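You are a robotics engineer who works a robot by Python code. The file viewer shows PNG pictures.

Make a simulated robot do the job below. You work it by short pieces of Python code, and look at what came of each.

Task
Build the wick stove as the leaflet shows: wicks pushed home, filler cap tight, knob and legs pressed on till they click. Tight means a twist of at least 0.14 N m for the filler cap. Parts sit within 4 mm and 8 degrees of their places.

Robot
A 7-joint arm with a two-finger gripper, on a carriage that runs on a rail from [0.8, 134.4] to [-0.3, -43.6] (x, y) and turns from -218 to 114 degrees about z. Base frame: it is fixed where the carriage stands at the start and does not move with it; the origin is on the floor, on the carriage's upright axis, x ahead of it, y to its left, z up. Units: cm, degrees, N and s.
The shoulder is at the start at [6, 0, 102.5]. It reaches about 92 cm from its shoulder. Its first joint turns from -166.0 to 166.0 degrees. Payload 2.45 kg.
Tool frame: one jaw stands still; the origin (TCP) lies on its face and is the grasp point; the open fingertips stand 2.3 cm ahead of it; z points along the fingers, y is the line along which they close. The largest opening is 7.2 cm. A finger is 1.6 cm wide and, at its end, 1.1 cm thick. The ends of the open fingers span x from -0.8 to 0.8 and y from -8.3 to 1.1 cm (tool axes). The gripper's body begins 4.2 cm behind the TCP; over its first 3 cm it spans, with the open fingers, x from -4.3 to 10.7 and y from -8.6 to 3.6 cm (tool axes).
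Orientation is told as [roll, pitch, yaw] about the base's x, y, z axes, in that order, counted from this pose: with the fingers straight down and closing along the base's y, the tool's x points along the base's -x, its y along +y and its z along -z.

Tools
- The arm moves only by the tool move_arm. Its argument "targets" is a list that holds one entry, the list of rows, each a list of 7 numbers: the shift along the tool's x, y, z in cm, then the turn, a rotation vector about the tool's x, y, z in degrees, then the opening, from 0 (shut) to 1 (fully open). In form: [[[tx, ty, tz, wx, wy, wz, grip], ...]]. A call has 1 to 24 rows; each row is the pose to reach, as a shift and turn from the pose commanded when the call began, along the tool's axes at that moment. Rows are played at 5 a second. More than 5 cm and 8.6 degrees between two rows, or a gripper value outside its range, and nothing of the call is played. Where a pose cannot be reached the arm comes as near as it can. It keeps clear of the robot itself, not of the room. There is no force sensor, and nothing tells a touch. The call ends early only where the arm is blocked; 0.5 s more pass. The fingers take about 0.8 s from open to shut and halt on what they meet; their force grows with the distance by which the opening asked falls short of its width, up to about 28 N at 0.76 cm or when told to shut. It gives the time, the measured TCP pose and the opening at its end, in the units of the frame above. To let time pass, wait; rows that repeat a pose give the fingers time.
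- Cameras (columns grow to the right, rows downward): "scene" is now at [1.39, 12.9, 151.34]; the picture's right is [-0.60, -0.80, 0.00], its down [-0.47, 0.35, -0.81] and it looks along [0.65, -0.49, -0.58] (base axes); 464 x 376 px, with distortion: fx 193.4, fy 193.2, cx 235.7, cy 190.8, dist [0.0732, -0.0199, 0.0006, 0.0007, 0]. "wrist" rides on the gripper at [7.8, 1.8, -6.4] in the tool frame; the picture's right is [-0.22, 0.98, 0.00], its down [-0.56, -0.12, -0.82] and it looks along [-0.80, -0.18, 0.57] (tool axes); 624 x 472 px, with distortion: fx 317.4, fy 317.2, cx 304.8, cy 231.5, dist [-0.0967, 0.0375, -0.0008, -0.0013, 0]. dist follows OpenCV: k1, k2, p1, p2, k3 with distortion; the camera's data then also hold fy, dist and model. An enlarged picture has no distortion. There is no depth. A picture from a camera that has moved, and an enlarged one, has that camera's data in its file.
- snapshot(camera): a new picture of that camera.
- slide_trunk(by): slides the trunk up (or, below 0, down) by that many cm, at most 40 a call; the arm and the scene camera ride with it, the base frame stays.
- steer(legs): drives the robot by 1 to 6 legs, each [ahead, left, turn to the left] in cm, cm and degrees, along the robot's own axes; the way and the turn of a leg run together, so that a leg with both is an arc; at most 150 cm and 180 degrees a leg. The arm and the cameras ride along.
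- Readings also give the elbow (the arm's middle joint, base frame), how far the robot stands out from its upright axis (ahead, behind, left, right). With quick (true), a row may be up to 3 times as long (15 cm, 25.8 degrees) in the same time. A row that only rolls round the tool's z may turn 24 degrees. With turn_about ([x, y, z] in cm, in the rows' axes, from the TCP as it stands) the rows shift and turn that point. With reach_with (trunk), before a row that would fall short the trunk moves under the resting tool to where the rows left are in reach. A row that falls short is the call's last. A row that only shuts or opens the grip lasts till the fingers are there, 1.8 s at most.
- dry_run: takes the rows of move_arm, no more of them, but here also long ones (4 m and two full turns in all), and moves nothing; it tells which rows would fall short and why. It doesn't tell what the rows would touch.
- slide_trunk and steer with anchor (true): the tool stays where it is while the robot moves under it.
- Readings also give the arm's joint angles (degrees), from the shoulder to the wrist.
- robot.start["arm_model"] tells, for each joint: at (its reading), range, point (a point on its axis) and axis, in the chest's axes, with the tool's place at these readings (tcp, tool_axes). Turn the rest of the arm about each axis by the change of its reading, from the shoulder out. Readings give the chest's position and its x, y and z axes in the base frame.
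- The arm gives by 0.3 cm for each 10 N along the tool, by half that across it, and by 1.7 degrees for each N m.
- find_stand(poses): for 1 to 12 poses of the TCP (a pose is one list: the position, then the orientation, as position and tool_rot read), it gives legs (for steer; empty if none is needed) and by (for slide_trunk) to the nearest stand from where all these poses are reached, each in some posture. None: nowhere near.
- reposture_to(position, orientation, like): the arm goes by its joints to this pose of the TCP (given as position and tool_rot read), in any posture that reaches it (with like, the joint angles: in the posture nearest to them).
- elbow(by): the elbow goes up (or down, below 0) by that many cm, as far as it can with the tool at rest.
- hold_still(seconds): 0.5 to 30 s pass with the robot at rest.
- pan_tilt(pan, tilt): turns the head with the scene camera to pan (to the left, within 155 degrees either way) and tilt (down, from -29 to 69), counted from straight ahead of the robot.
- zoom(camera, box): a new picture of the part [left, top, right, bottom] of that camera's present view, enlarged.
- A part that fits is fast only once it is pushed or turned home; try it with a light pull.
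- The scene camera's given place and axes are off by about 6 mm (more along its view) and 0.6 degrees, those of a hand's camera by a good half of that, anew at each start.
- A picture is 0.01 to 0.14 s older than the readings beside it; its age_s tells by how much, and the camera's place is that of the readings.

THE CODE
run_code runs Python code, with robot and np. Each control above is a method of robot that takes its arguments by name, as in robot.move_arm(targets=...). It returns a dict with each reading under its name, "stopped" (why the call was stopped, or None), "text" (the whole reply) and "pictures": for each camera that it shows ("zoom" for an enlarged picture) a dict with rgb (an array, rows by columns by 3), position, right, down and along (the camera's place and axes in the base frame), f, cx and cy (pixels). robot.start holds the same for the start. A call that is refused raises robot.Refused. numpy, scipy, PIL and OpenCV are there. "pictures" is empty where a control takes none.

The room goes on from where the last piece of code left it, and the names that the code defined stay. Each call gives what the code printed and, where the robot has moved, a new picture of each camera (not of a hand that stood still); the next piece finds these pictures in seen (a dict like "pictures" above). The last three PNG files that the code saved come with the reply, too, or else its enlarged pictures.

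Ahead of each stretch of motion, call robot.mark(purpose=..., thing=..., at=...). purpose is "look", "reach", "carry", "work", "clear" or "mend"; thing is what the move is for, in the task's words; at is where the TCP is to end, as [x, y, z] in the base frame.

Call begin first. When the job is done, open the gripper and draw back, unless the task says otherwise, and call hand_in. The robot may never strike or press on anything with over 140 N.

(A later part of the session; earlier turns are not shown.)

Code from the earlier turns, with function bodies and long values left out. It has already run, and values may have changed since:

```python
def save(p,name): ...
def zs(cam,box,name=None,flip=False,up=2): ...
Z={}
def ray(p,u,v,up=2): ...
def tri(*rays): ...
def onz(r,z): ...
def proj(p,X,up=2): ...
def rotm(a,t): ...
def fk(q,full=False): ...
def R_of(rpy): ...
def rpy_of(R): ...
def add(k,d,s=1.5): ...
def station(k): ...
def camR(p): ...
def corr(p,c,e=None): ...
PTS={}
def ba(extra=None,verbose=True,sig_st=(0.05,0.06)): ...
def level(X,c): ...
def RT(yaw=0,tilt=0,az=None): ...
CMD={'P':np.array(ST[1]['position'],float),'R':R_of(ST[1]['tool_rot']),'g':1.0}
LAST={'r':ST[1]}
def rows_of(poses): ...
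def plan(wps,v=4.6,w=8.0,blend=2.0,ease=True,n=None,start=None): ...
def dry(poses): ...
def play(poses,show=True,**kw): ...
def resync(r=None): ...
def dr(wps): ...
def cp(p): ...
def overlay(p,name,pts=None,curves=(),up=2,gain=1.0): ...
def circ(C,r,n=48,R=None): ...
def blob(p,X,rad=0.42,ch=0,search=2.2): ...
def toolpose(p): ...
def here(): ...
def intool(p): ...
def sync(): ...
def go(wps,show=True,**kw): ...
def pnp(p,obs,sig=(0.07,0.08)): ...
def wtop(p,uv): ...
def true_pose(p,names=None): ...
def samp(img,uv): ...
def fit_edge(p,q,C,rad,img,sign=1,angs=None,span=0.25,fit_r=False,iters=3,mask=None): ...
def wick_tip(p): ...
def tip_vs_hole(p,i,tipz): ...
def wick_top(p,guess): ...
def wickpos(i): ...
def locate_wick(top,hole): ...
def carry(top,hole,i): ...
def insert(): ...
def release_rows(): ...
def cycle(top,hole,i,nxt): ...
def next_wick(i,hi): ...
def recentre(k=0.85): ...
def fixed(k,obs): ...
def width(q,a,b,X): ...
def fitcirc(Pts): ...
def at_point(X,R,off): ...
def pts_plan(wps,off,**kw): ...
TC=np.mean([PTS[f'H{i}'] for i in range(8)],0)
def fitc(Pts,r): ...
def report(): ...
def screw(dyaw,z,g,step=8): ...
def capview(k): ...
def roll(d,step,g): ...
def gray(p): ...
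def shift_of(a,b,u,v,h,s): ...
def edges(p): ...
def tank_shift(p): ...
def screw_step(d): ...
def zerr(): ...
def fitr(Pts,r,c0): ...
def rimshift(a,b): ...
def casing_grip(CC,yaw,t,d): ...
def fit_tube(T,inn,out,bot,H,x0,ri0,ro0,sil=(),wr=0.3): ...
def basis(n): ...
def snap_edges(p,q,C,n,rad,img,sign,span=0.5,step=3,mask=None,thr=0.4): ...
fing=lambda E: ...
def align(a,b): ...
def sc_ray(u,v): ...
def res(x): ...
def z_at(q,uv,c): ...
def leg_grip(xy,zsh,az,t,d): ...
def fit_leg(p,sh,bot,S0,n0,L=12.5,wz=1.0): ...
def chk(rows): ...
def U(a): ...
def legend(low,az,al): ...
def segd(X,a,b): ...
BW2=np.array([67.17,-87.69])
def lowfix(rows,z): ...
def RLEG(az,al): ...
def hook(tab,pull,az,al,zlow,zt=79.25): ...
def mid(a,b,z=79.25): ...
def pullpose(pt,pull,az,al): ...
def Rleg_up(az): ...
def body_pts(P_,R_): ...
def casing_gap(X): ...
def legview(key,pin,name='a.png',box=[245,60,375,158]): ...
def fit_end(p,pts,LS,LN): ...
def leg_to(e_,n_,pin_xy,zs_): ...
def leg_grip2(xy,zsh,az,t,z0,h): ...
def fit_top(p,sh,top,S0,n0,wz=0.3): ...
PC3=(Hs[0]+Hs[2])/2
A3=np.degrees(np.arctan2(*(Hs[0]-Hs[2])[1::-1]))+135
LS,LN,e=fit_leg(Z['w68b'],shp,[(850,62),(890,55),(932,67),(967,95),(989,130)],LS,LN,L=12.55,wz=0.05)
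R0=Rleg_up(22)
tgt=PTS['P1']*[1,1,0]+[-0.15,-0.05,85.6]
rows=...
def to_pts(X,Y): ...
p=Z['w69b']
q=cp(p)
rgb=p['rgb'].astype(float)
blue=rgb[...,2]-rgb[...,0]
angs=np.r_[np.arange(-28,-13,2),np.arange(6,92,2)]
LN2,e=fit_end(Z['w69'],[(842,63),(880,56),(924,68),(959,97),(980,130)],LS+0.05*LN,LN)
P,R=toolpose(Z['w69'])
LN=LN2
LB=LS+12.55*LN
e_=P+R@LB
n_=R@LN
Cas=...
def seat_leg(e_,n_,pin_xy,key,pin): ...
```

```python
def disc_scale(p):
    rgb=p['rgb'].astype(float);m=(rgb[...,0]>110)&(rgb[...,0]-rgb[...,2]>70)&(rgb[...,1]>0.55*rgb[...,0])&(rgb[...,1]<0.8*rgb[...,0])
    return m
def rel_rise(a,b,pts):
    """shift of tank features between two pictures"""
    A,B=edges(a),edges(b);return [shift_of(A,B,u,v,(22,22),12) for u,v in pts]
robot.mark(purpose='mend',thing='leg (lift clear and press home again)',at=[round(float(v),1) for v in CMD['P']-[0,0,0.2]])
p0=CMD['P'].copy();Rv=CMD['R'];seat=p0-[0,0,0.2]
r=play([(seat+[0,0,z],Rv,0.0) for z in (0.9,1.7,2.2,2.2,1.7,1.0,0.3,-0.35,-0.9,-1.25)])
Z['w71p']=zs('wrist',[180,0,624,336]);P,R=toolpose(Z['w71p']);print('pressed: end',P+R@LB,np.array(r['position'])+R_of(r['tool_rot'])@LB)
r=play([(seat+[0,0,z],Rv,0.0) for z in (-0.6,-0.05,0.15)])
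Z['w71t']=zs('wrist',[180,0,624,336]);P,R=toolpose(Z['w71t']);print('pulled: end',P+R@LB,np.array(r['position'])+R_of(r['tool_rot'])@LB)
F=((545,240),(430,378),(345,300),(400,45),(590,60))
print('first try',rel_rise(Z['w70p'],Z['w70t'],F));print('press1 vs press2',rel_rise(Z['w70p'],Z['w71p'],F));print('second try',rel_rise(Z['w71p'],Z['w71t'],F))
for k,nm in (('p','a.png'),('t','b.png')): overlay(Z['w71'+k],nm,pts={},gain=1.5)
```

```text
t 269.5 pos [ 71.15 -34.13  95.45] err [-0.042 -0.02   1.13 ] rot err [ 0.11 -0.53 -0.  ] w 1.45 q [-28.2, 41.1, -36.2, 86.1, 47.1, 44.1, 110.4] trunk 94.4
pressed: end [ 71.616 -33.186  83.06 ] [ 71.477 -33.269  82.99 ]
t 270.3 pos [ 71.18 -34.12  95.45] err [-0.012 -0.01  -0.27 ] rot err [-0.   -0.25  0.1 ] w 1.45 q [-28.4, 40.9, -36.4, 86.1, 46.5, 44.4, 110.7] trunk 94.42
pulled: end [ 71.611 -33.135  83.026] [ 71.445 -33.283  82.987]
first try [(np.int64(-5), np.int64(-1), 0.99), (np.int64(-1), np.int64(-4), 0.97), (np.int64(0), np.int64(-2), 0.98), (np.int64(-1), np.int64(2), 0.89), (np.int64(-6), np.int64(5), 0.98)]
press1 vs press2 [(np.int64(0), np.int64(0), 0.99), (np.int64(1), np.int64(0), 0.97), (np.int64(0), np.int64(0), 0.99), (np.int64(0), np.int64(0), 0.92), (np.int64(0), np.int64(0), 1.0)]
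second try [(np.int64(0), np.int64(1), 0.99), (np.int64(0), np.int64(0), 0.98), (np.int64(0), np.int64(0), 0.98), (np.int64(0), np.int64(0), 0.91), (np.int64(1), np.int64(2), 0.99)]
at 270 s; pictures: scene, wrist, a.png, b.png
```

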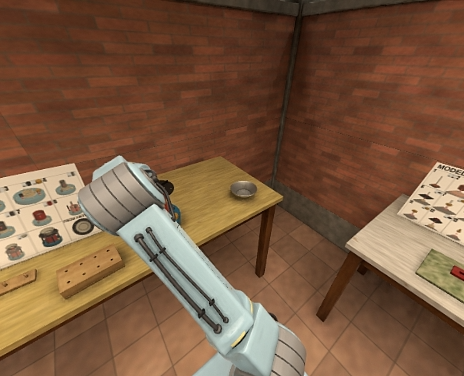

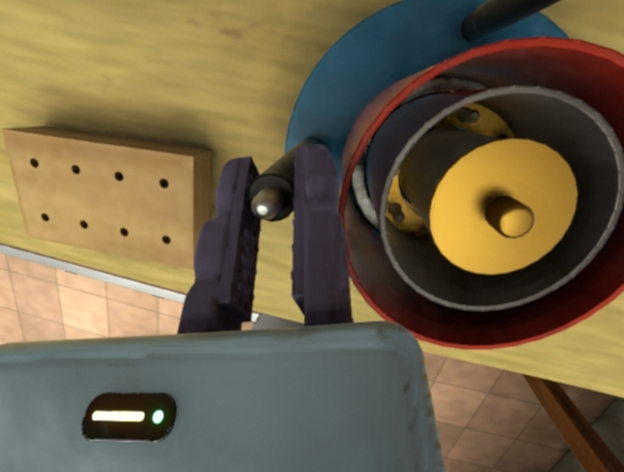

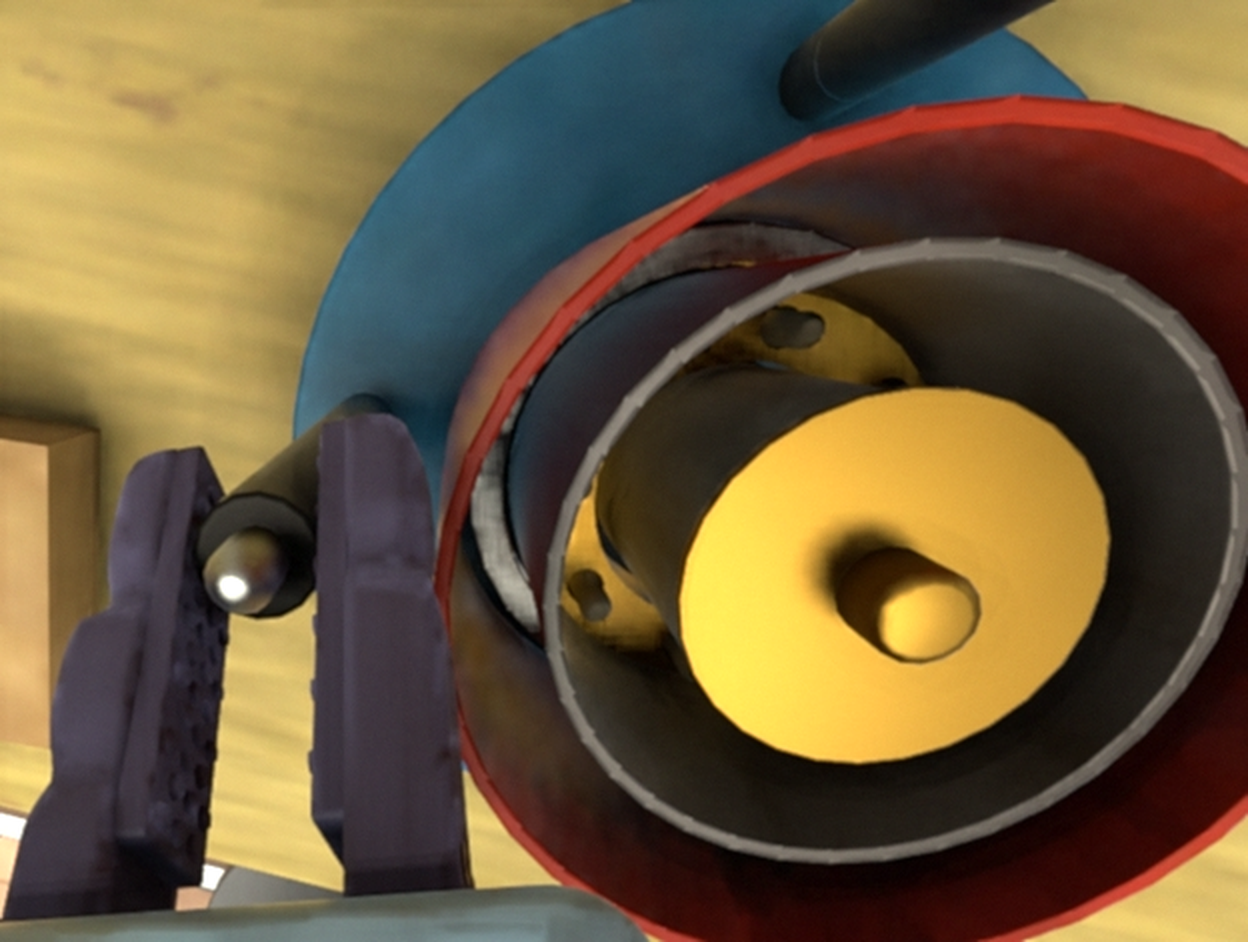

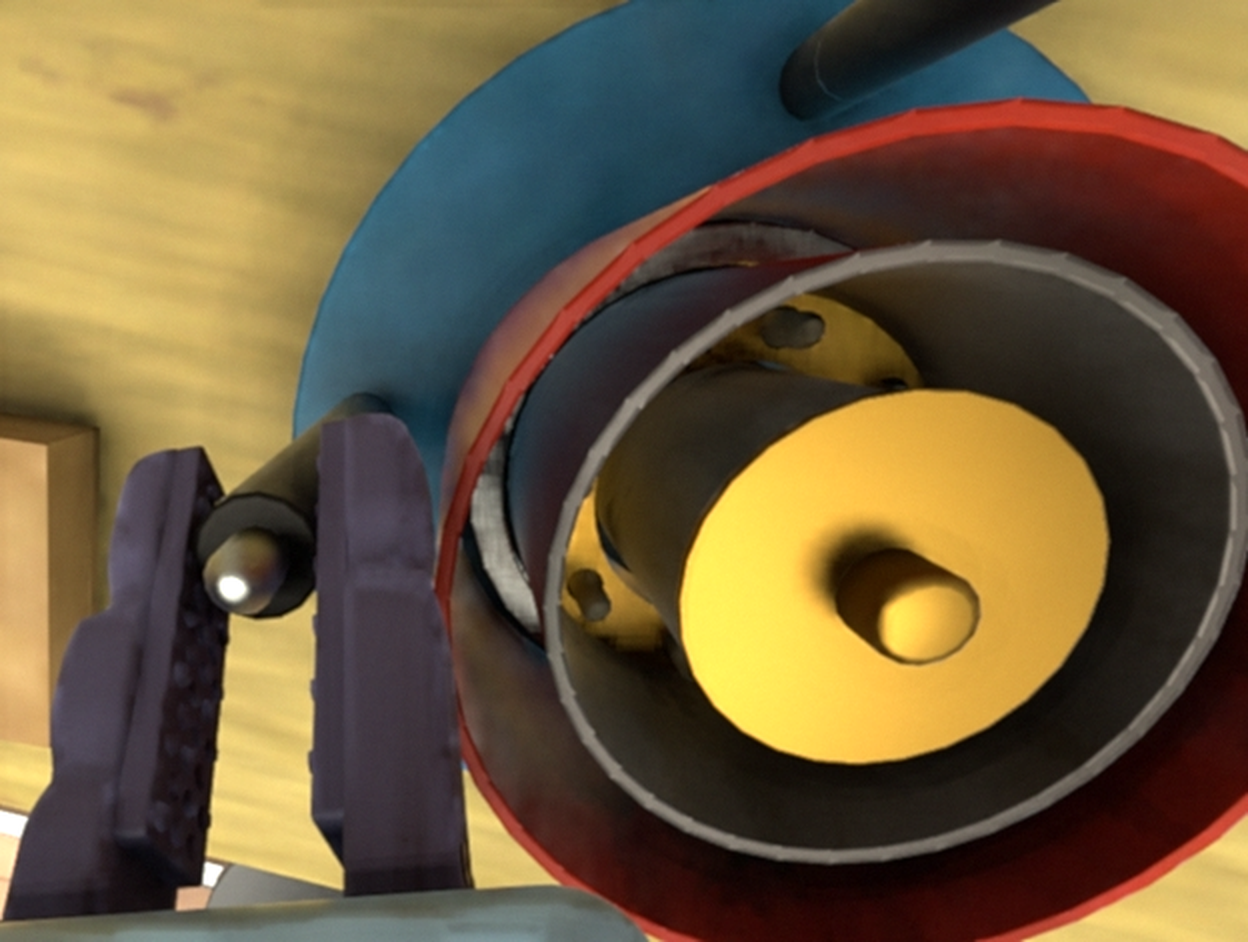

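```python
def box_edges(x,y,z,n=14):
    import itertools
    C=np.array(list(itertools.product(x,y,z)),float);E=[]
    for i in range(8):
        for j in range(i+1,8):
            if (C[i]!=C[j]).sum()==1: E.append(np.linspace(C[i],C[j],n))
    return np.vstack(E)
for ks,kw,nm in (('s67','w67','a.png'),('s58','w58','b.png'),('s55','w55','c.png')):
    P,R=toolpose(Z[kw])
    cv_=[P+box_edges((-2.2,2.2),(-8.6,3.6),(-4.2,-7.6))@R.T,P+circ([0,0,-8],4.3,60)@R.T]
    overlay(Z[ks],nm,pts={'tcp':P,'wr':P-18.2*R[:,2]},curves=cv_,up=3,gain=0.9)
```

```text
at 270 s; pictures: a.png, b.png, c.png
```

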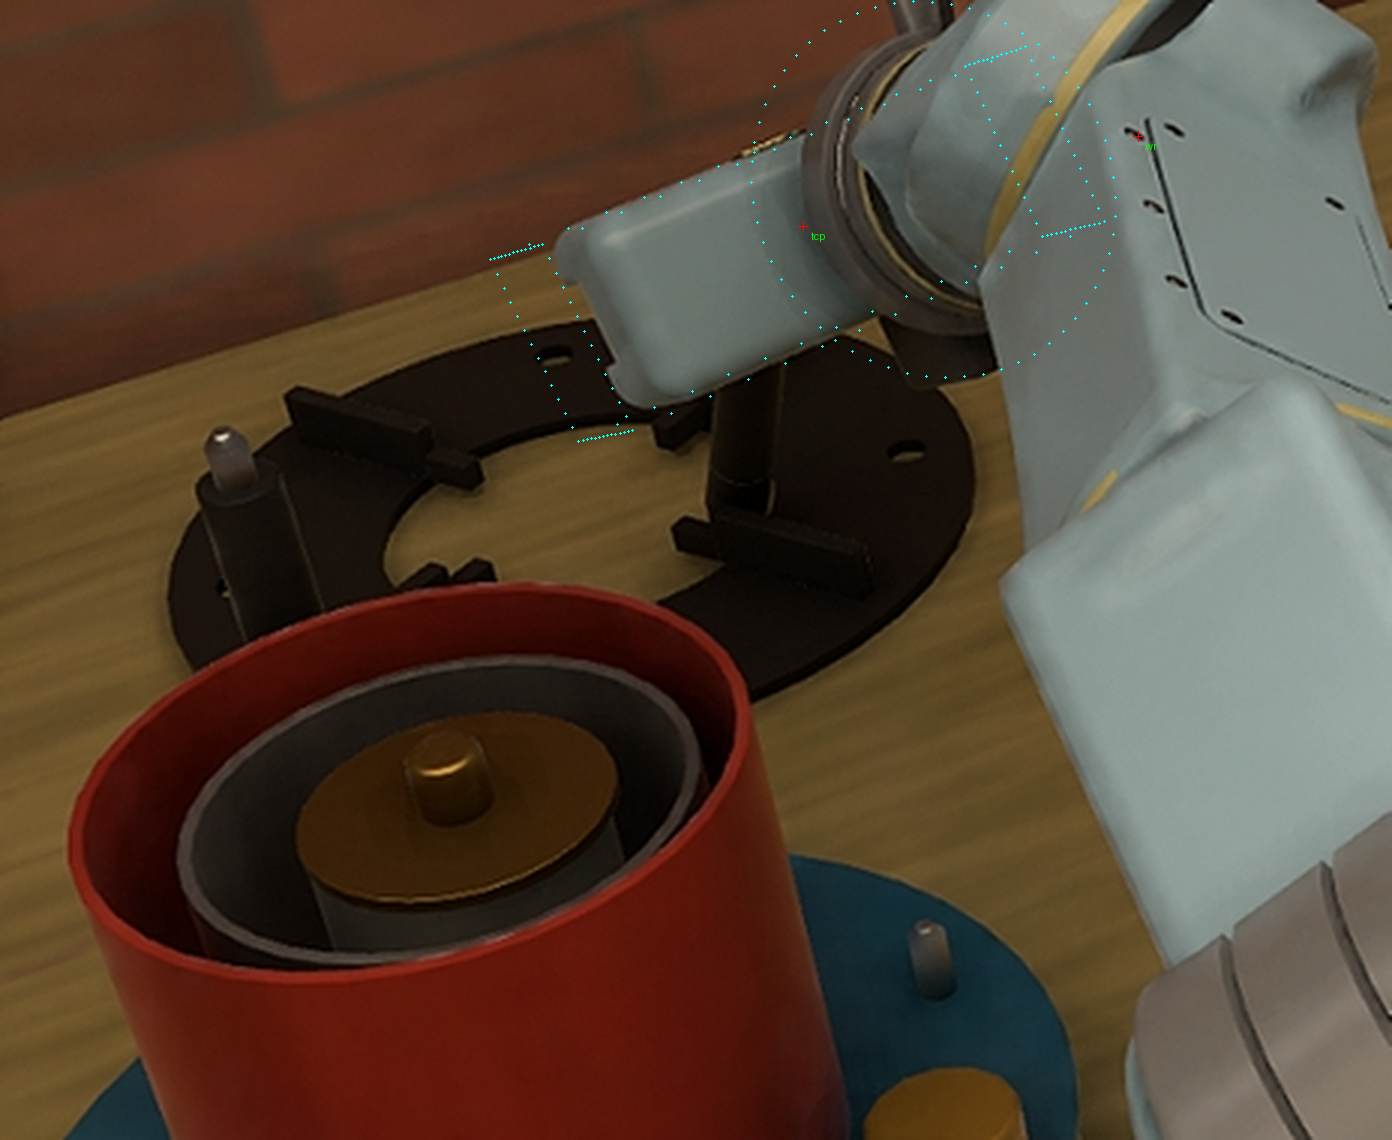

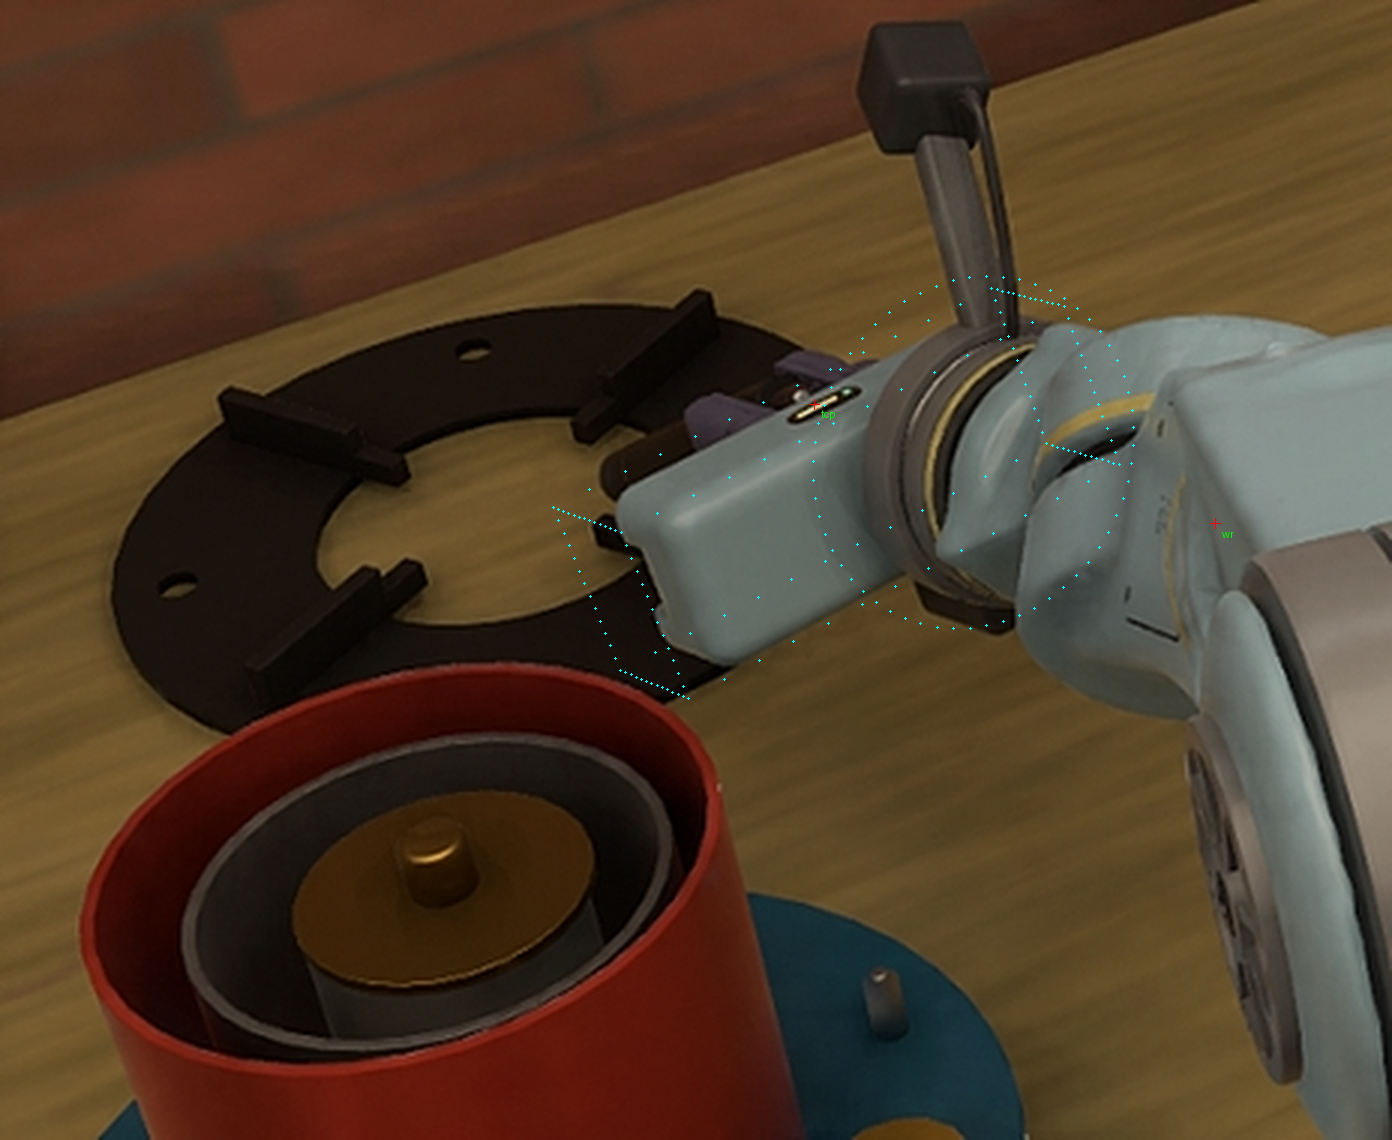

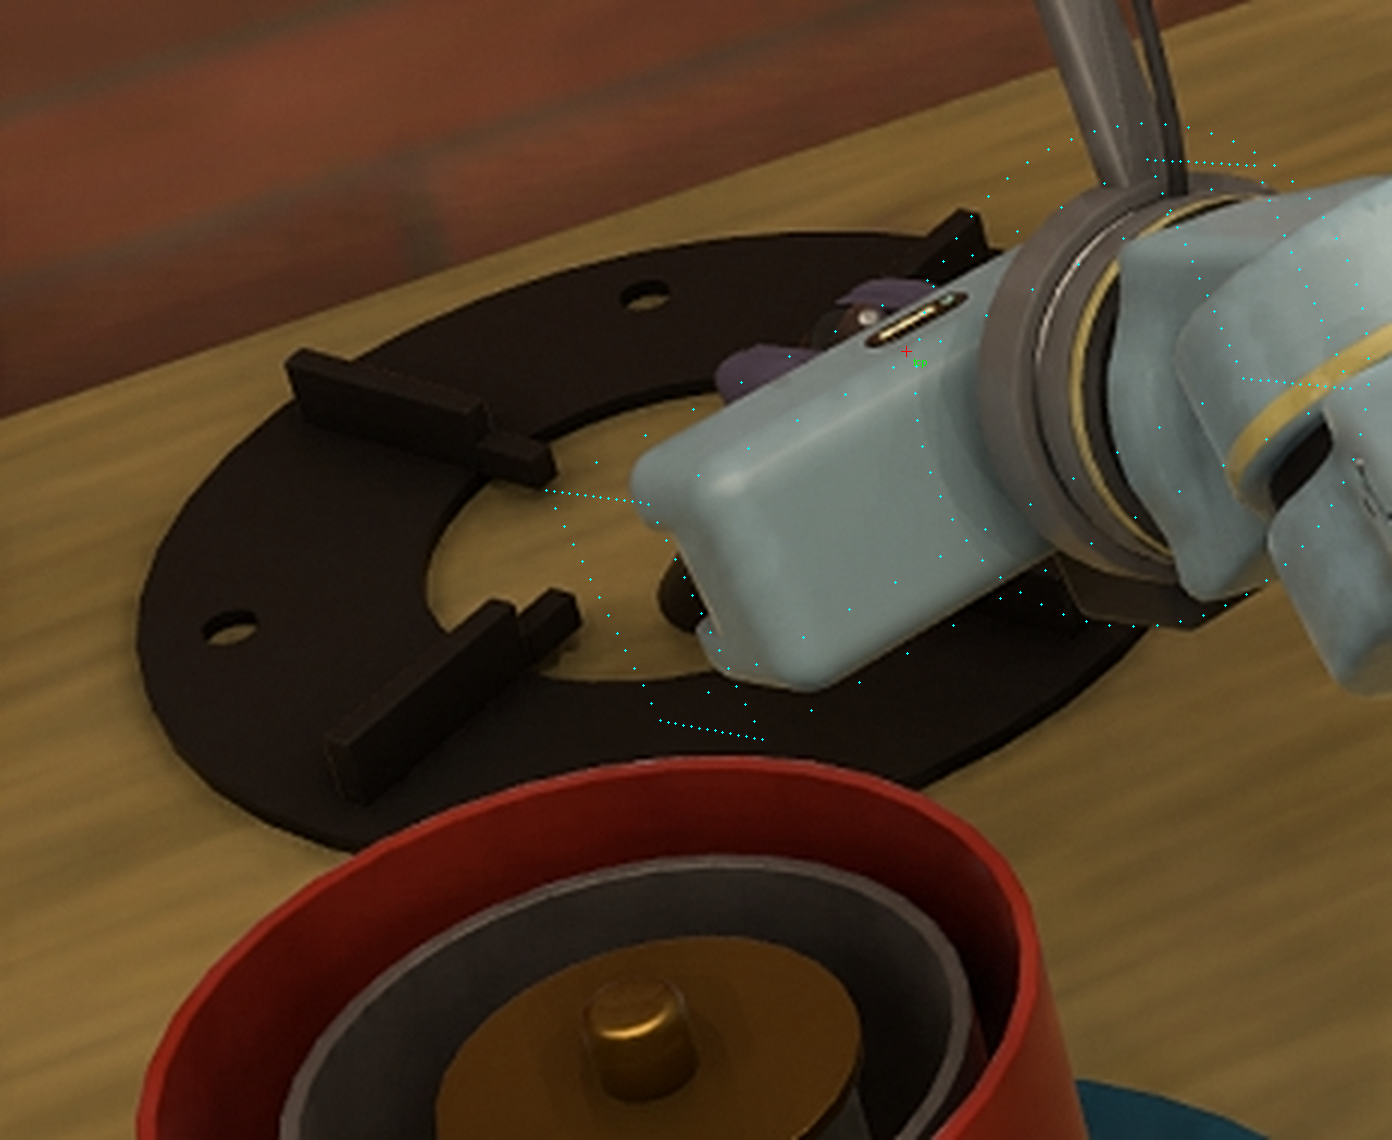

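```python
BOX=np.vstack([box_edges((-2.2,2.2),(-8.0,3.6),(-4.2,-7.8),8),box_edges((-4.3,-3),(-2,2),(-6,-9.5),3),box_edges((5,10.7),(-0.5,3.6),(-4.6,-8.4),3)])
def cyl_gap(X,c,r,top):
    X=np.atleast_2d(X);dr=np.linalg.norm(X[:,:2]-np.array(c)[:2],axis=1)-r;dz=X[:,2]-top
    return np.where((dr<0)&(dz<0),np.maximum(dr,dz),np.hypot(np.maximum(dr,0),np.maximum(dz,0))).min()
OBS={'tank':(TC,10.5,83.0),'casing':((72.1,-41.48),6.1,93.55),'P0':(PTS['P0'],0.8,96.75),'P1':(PTS['P1'],0.8,96.75),'P2':(PTS['P2'],0.4,84.7),'P3':(PTS['P3'],0.4,84.7),'cap':((66.54,-47.95),1.7,84.9),'knob':((65.85,-36.13),1.4,85.7),'bowl':(BW2,7.4,82.45)}
def clear(rows,skip=()):
    s_=np.array(LAST['r']['chest position'])+6*np.array(LAST['r']['chest axes'][0]);out={}
    for P_,R_,g in rows:
        X=P_+BOX@R_.T;W=P_-18.2*R_[:,2];link=np.linspace(P_-9*R_[:,2],W,6);fore=np.linspace(W,W+0.5*(s_-W),14)
        for k,o in OBS.items():
            if k in skip: continue
            for nm,v in (('box',cyl_gap(X,*o)),('link',cyl_gap(link,*o)-4.8),('wrist',cyl_gap(W,*o)-6.5),('fore',cyl_gap(fore,*o)-5.5)): out[k,nm]=min(out.get((k,nm),99),v)
        out['table','box']=min(out.get(('table','box'),99),X[:,2].min()-78.05)
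    print({f'{a}-{b}':round(float(v),1) for (a,b),v in sorted(out.items(),key=lambda t:t[1])[:7]})
def rib_pinch(C,beta,az,p,rt,zlow=78.65,off=0.0):
    R=RT(az-180,90-p,az);tip=np.r_[C[:2],zlow+0.8*np.cos(np.radians(p))]+rt*U(beta)
    return tip-R@np.array([0,0.04-0.28-off,2.27]),R
shn=np.array(LAST['r']['chest position'])+6*np.array(LAST['r']['chest axes'][0])
for az,p_,rt in ((19,33,7.6),(19,31,7.5),(17,33,7.6),(17,35,7.9),(21.6,30,7.7)):
    P_,R_=rib_pinch(PC3,A3,az,p_,rt,off=0.7);print(az,p_,rt,P_.round(2),np.linalg.norm(P_-18.2*R_[:,2]-shn).round(2),end=' ');clear([(P_,R_,0),(rib_pinch(PC3,A3,az,p_,rt)[0],R_,0)])
```

```text
19 33 7.6 [ 91.73 -54.21  80.56] 73.3 {'tank-box': 1.2, 'table-box': 2.2, 'cap-fore': 3.5, 'P3-fore': 3.7, 'tank-link': 3.8, 'tank-wrist': 3.8, 'tank-fore': 3.8}
19 31 7.5 [ 91.78 -54.19  80.5 ] 73.09 {'tank-box': 1.1, 'table-box': 1.9, 'cap-fore': 3.2, 'tank-wrist': 3.4, 'P3-fore': 3.4, 'tank-fore': 3.4, 'tank-link': 3.6}
17 33 7.6 [ 91.68 -54.16  80.56] 72.97 {'tank-box': 1.1, 'table-box': 2.2, 'cap-fore': 3.2, 'P3-fore': 3.3, 'tank-wrist': 3.4, 'tank-link': 3.4, 'tank-fore': 3.6}
17 35 7.9 [ 91.44 -54.26  80.61] 73.04 {'tank-box': 1.0, 'table-box': 2.5, 'cap-fore': 3.5, 'casing-fore': 3.6, 'tank-link': 3.6, 'P3-fore': 3.7, 'tank-wrist': 3.8}
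21.6 30 7.7 [ 91.65 -54.34  80.48] 73.27 {'tank-box': 1.2, 'table-box': 1.7, 'cap-fore': 3.7, 'tank-fore': 3.7, 'tank-wrist': 3.8, 'P3-fore': 3.9, 'tank-link': 3.9}
at 270 s; pictures: none, as the robot has not moved
```

```python
gP,RP=rib_pinch(PC3,A3,17.5,32,7.6,off=0.7);gP=gP-[0.12,0.05,0.1]
p0=CMD['P']-[0,0,0.25];Rv=CMD['R'];yt=Rv[:,1]
rel=[(p0,Rv,0.36),(p0+0.08*yt+[0,0,0.6],Rv,0.38),(p0+0.3*yt+[-0.2,0,2.6],Rv,0.38),(p0+0.3*yt+[-0.5,0,5.2],Rv,0.36)]
rows=plan([((73,-42,104),RT(-162,38,18),0.3),((81,-58,102),RT(-163,48,17),0.3),((88.5,-58.5,89),RP,0.3),(gP+[-0.3,-0.5,3.2],RP,0.3),(gP+[0,0,1.8],RP,0.3),(gP+[0,0,0.3],RP,0.3)],v=4.0,blend=1.5,start=rel[-1])+[(gP,RP,0.3)]
print(len(rows));chk(rel+rows);clear(rows);clear(rows[:-4]);rr=dry((rel+rows)[:24])
```

```text
16
max step 3.98 2.86
wrist dist [58.7, 58.9, 59.4, 60.0, 60.1, 60.5, 61.3, 62.3, 63.5, 65.0, 66.6, 68.0, 68.5, 69.2, 70.3, 71.3, 72.2, 72.7, 72.8, 72.8]
{'tank-box': 1.5, 'table-box': 1.9, 'cap-fore': 3.5, 'tank-wrist': 3.7, 'P3-fore': 3.7, 'tank-fore': 3.7, 'tank-link': 4.0}
{'tank-box': 5.9, 'casing-box': 6.5, 'casing-fore': 7.9, 'P1-box': 8.2, 'P3-box': 8.3, 'P1-link': 8.5, 'casing-wrist': 8.5}
every row is in reach
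at 270 s; pictures: scene, wrist
```

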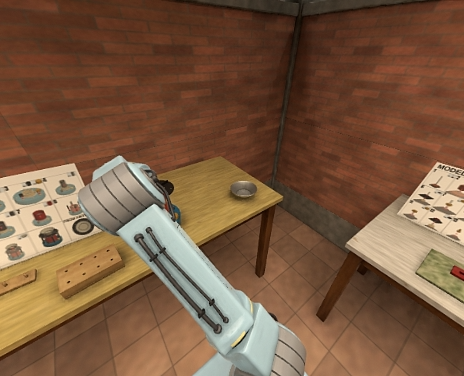

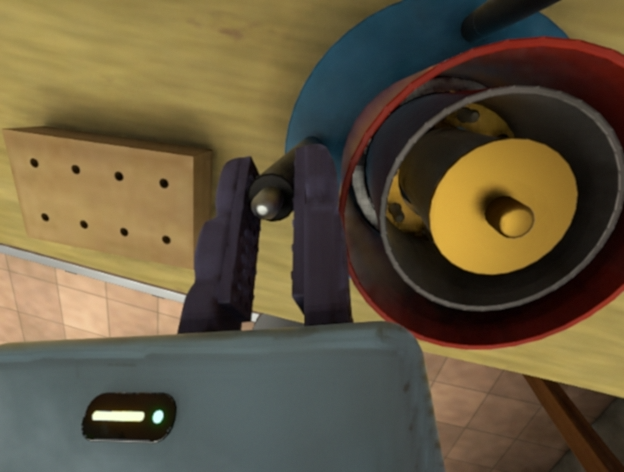

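```python
robot.mark(purpose='clear',thing='leg',at=[round(float(v),1) for v in rel[-1][0]])
r=play(rel)
robot.mark(purpose='reach',thing='top plate (near rib, to draw it within reach)',at=[round(float(v),1) for v in gP])
r=play(rows)
Z['w72']=zs('wrist',[150,0,480,250]);P,R=toolpose(Z['w72'])
def rib_curves(C,beta):
    out=[]
    for k in range(4):
        u=U(beta+90*k);v=U(beta+90*k+90)
        for s in (-0.28,0.28): out.append(np.linspace(np.r_[C[:2],80.0]+4.85*u+s*v,np.r_[C[:2],80.0]+9.3*u+s*v,14))
    return out+[circ(np.r_[C[:2],78.4],10.17,120),circ(np.r_[C[:2],78.4],5.0,60)]
overlay(Z['w72'],'a.png',pts={},gain=2.0,curves=rib_curves(PC3,A3))
print('lowest corner',P+R@np.array([-0.8,0,2.27]))
Z['s72']=zs('scene',[125,170,205,240],'b.png')
```

```text
t 271.7 pos [ 70.85 -34.41 100.89] err [ 0.046 -0.022  0.221] rot err [-0.   -0.25  0.2 ] w 2.65 q [-30.0, 38.0, -39.9, 82.7, 39.6, 51.0, 114.5] trunk 94.45
t 275.4 pos [ 91.75 -54.01  80.72] err [0.199 0.221 0.289] rot err [-0.03  0.1  -0.3 ] w 2.14 q [7.4, 83.7, -23.4, 23.4, 68.9, 41.6, 99.3] trunk 94.46
lowest corner [ 93.168 -53.433  78.642]
at 275 s; pictures: scene, wrist, a.png, b.png
```

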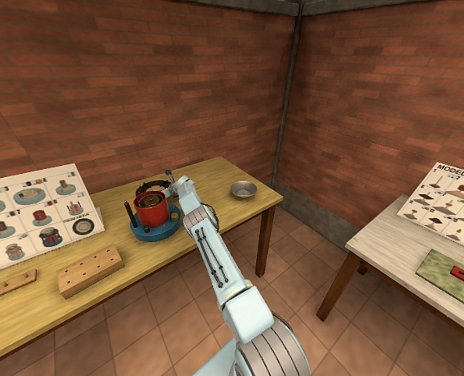

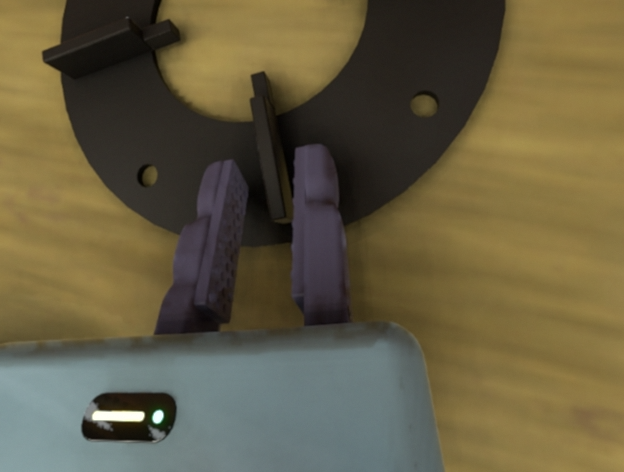

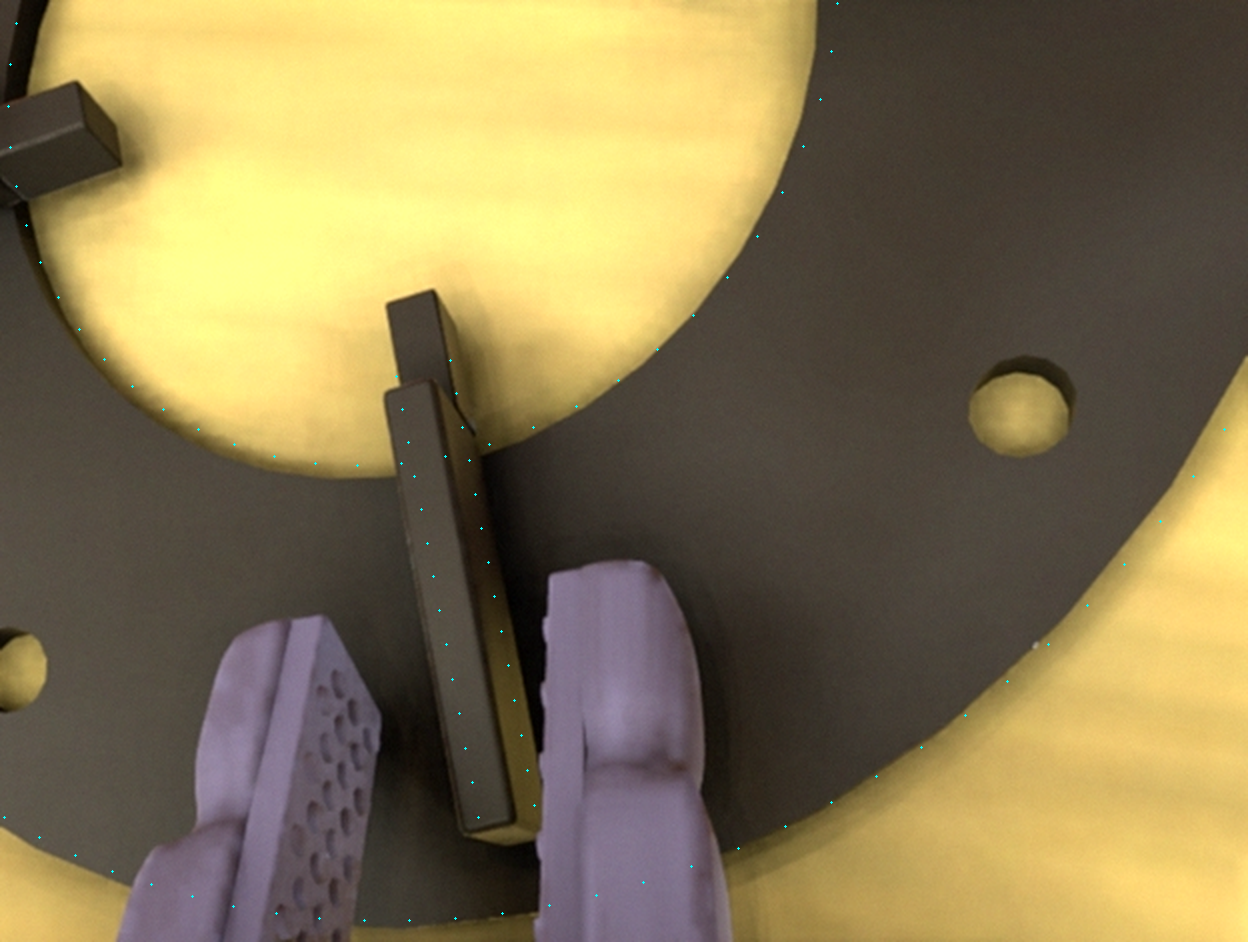

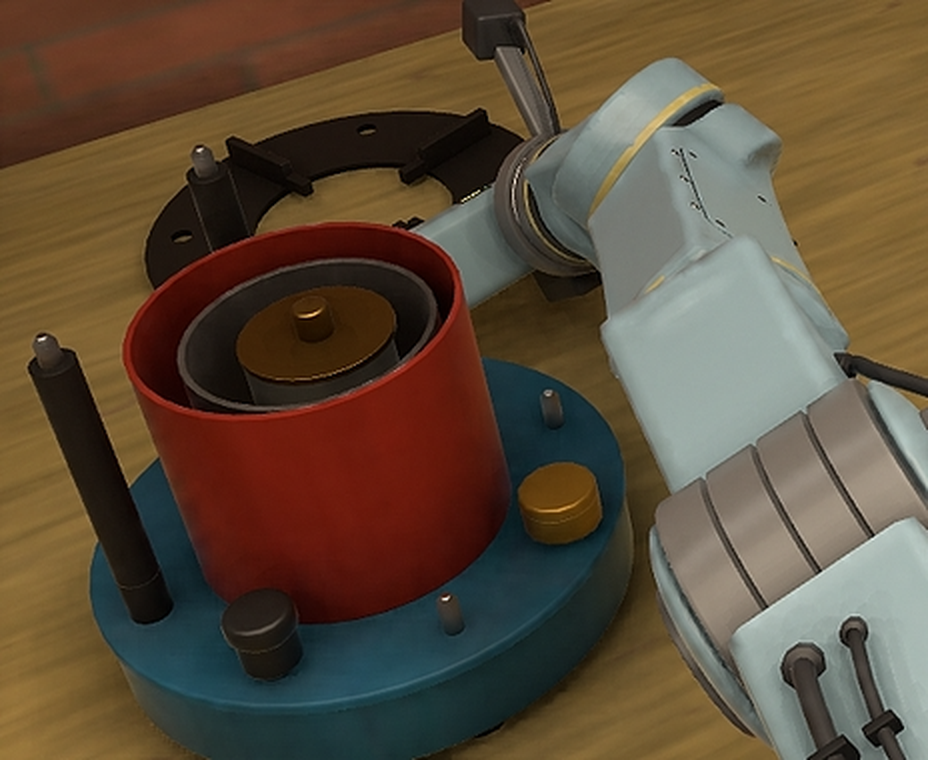

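```python
g0=CMD['P']-0.42*RP[:,1]
robot.mark(purpose='work',thing='top plate (draw it within reach)',at=[59.4,-62.3,80.6])
r=play([(CMD['P']-0.25*RP[:,1],RP,0.22),(g0,RP,0.12),(g0,RP,0.0),(g0,RP,0.0)])
Z['w73']=zs('wrist',[120,0,520,302]);P,R=toolpose(Z['w73'])
overlay(Z['w73'],'a.png',pts={},gain=2.0,curves=rib_curves(PC3,A3))
```

```text
t 277.0 pos [ 91.62 -53.6   80.61] err [0.195 0.23  0.179] rot err [-0.01  0.21  0.38] w 0.61 q [7.1, 82.9, -22.4, 25.2, 69.6, 41.6, 97.1] trunk 94.47
at 277 s; pictures: scene, wrist, a.png
```

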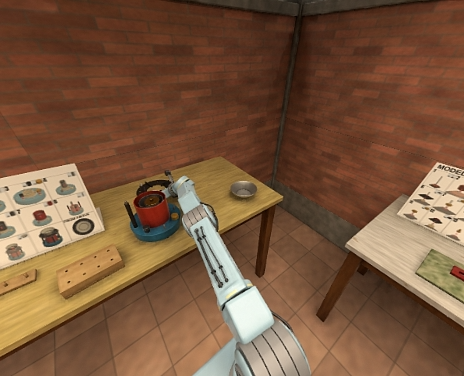

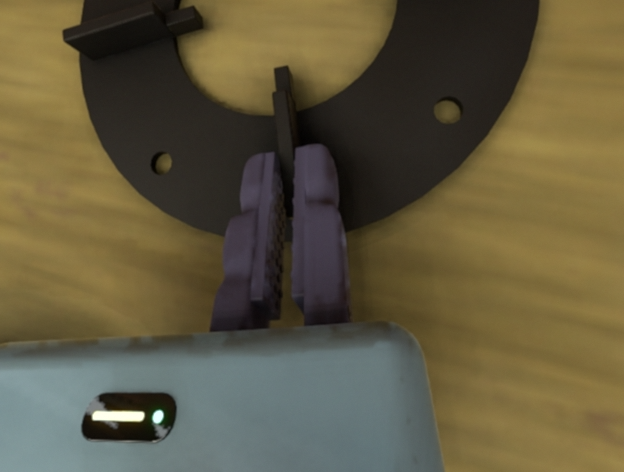

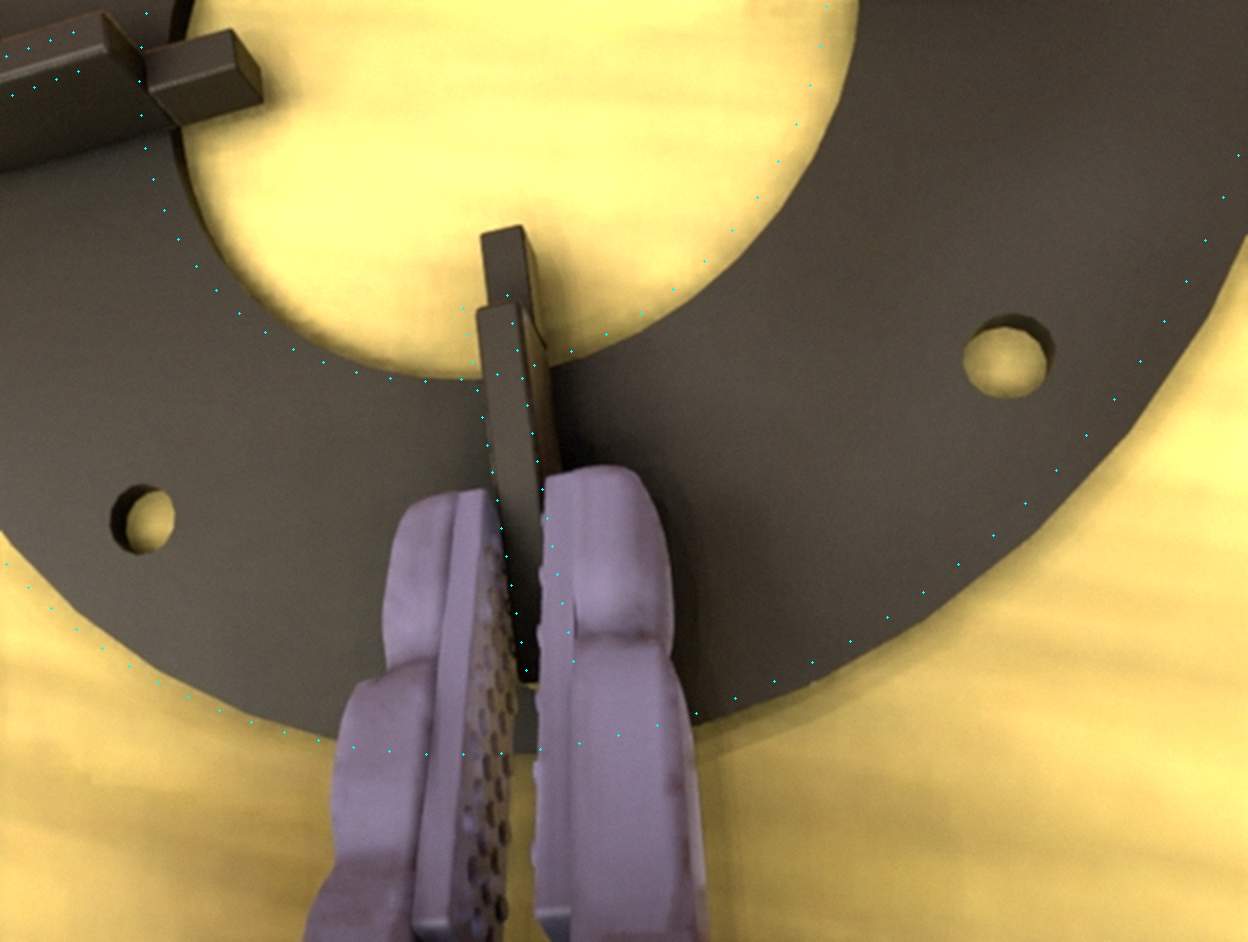

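```python
q=cp(Z['w73']);h1=onz(ray(q,143,519),78.4);h2=onz(ray(q,1008,356),78.4);m=(h1+h2)/2;u=(h2-h1)/np.linalg.norm(h2-h1);v=np.array([-u[1],u[0],0])
Cw=m+v*6.01;print(h1,h2,np.linalg.norm(h2-h1),Cw,np.degrees(np.arctan2(-v[1],-v[0]))%360)
PT=R.T@(Cw-P);c0=CMD['P']+CMD['R']@PT;zc=c0[2]+0.1
def RPz(az): return RT(az-180,58,az)
rows=pts_plan([(np.r_[c0[:2]+6*U(242)[:2],zc],RPz(18.5)),((90,-63,zc),RPz(15)),((79,-67.3,zc),RPz(-2)),((68,-66.5,zc),RPz(-26))],PT,v=2.8,blend=2.8)
rows=[(CMD['P']+0.35*(rows[0][0]-CMD['P']),CMD['R'],0.0)]+rows
print(len(rows));chk(rows);clear(rows)
cs=np.array([P_+R_@PT for P_,R_,g in rows]);print('plate-tank',(np.linalg.norm(cs[:,:2]-TC[:2],axis=1)-20.7).min().round(1),'plate-bowl rim',(np.linalg.norm(cs[:,:2]-BW2,axis=1)-17.6).min().round(1),rows[-1][0])
rr=dry(rows)
```

```text
[ 92.778 -46.503  78.4  ] [ 96.536 -57.902  78.4  ] 12.002466118586879 [100.365 -50.32   78.4  ] 198.2488802271111
17
max step 2.87 6.06
wrist dist [72.5, 72.4, 72.0, 71.3, 70.1, 68.6, 67.0, 65.0, 62.4, 59.5, 56.7, 53.8, 50.5, 47.3, 44.5, 42.7, 41.9]
{'tank-box': 1.3, 'table-box': 1.9, 'cap-fore': 3.5, 'tank-wrist': 3.6, 'P3-fore': 3.7, 'tank-fore': 3.7, 'tank-link': 3.7}
plate-tank 4.4 plate-bowl rim 3.6 [ 59.479 -62.652  80.531]
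every row is in reach
at 277 s; pictures: scene, wrist
```

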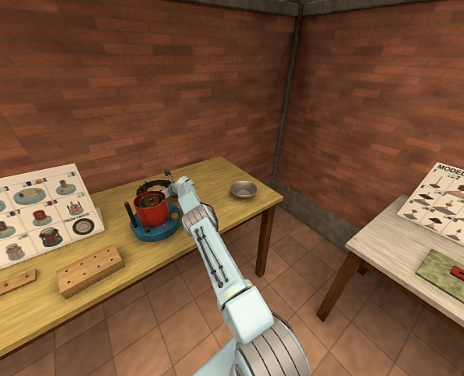

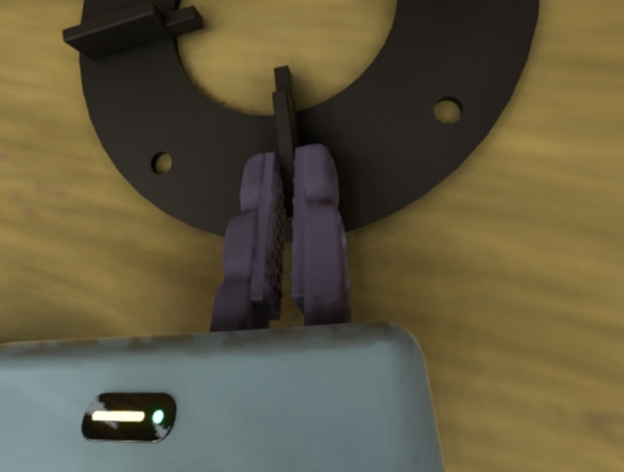

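```python
rows=pts_plan([(np.r_[c0[:2]+6*U(242)[:2],zc],RPz(18.5)),((90,-63,zc),RPz(16)),((79,-67.0,zc),RPz(9)),((68.5,-66.5,zc),RPz(0))],PT,v=2.8,blend=2.8)
rows=[(CMD['P']+0.35*(rows[0][0]-CMD['P']),CMD['R'],0.0)]+rows
chk(rows);clear(rows);rr=dry(rows)
robot.mark(purpose='work',thing='top plate (draw it within reach)',at=[round(float(v),1) for v in rows[-1][0]])
if 'every' in rr['text']:
    r=play(rows)
    Z['w74']=zs('wrist',[120,0,520,302]);P,R=toolpose(Z['w74']);Cw=P+R@PT;print(Cw)
    overlay(Z['w74'],'a.png',pts={},gain=2.0,curves=rib_curves(Cw,180.7))
    Z['s74']=zs('scene',[125,170,265,265],'b.png')
```

```text
max step 2.83 2.35
wrist dist [72.5, 72.4, 72.0, 71.3, 70.2, 68.8, 67.4, 65.7, 63.6, 61.2, 58.9, 56.5, 53.7, 50.7, 47.7, 45.7, 44.8]
{'tank-box': 1.3, 'table-box': 1.9, 'cap-fore': 3.5, 'tank-wrist': 3.6, 'P3-fore': 3.7, 'tank-fore': 3.7, 'tank-link': 3.7}
every row is in reach
t 280.8 pos [ 59.33 -66.69  80.55] err [0.176 0.087 0.019] rot err [-0.16  0.1  -0.05] w 0.61 q [19.9, 46.8, -14.2, 117.4, 122.3, 58.9, 6.4] trunk 94.65
[ 68.765 -66.203  78.206]
at 281 s; pictures: scene, wrist, a.png, b.png
```

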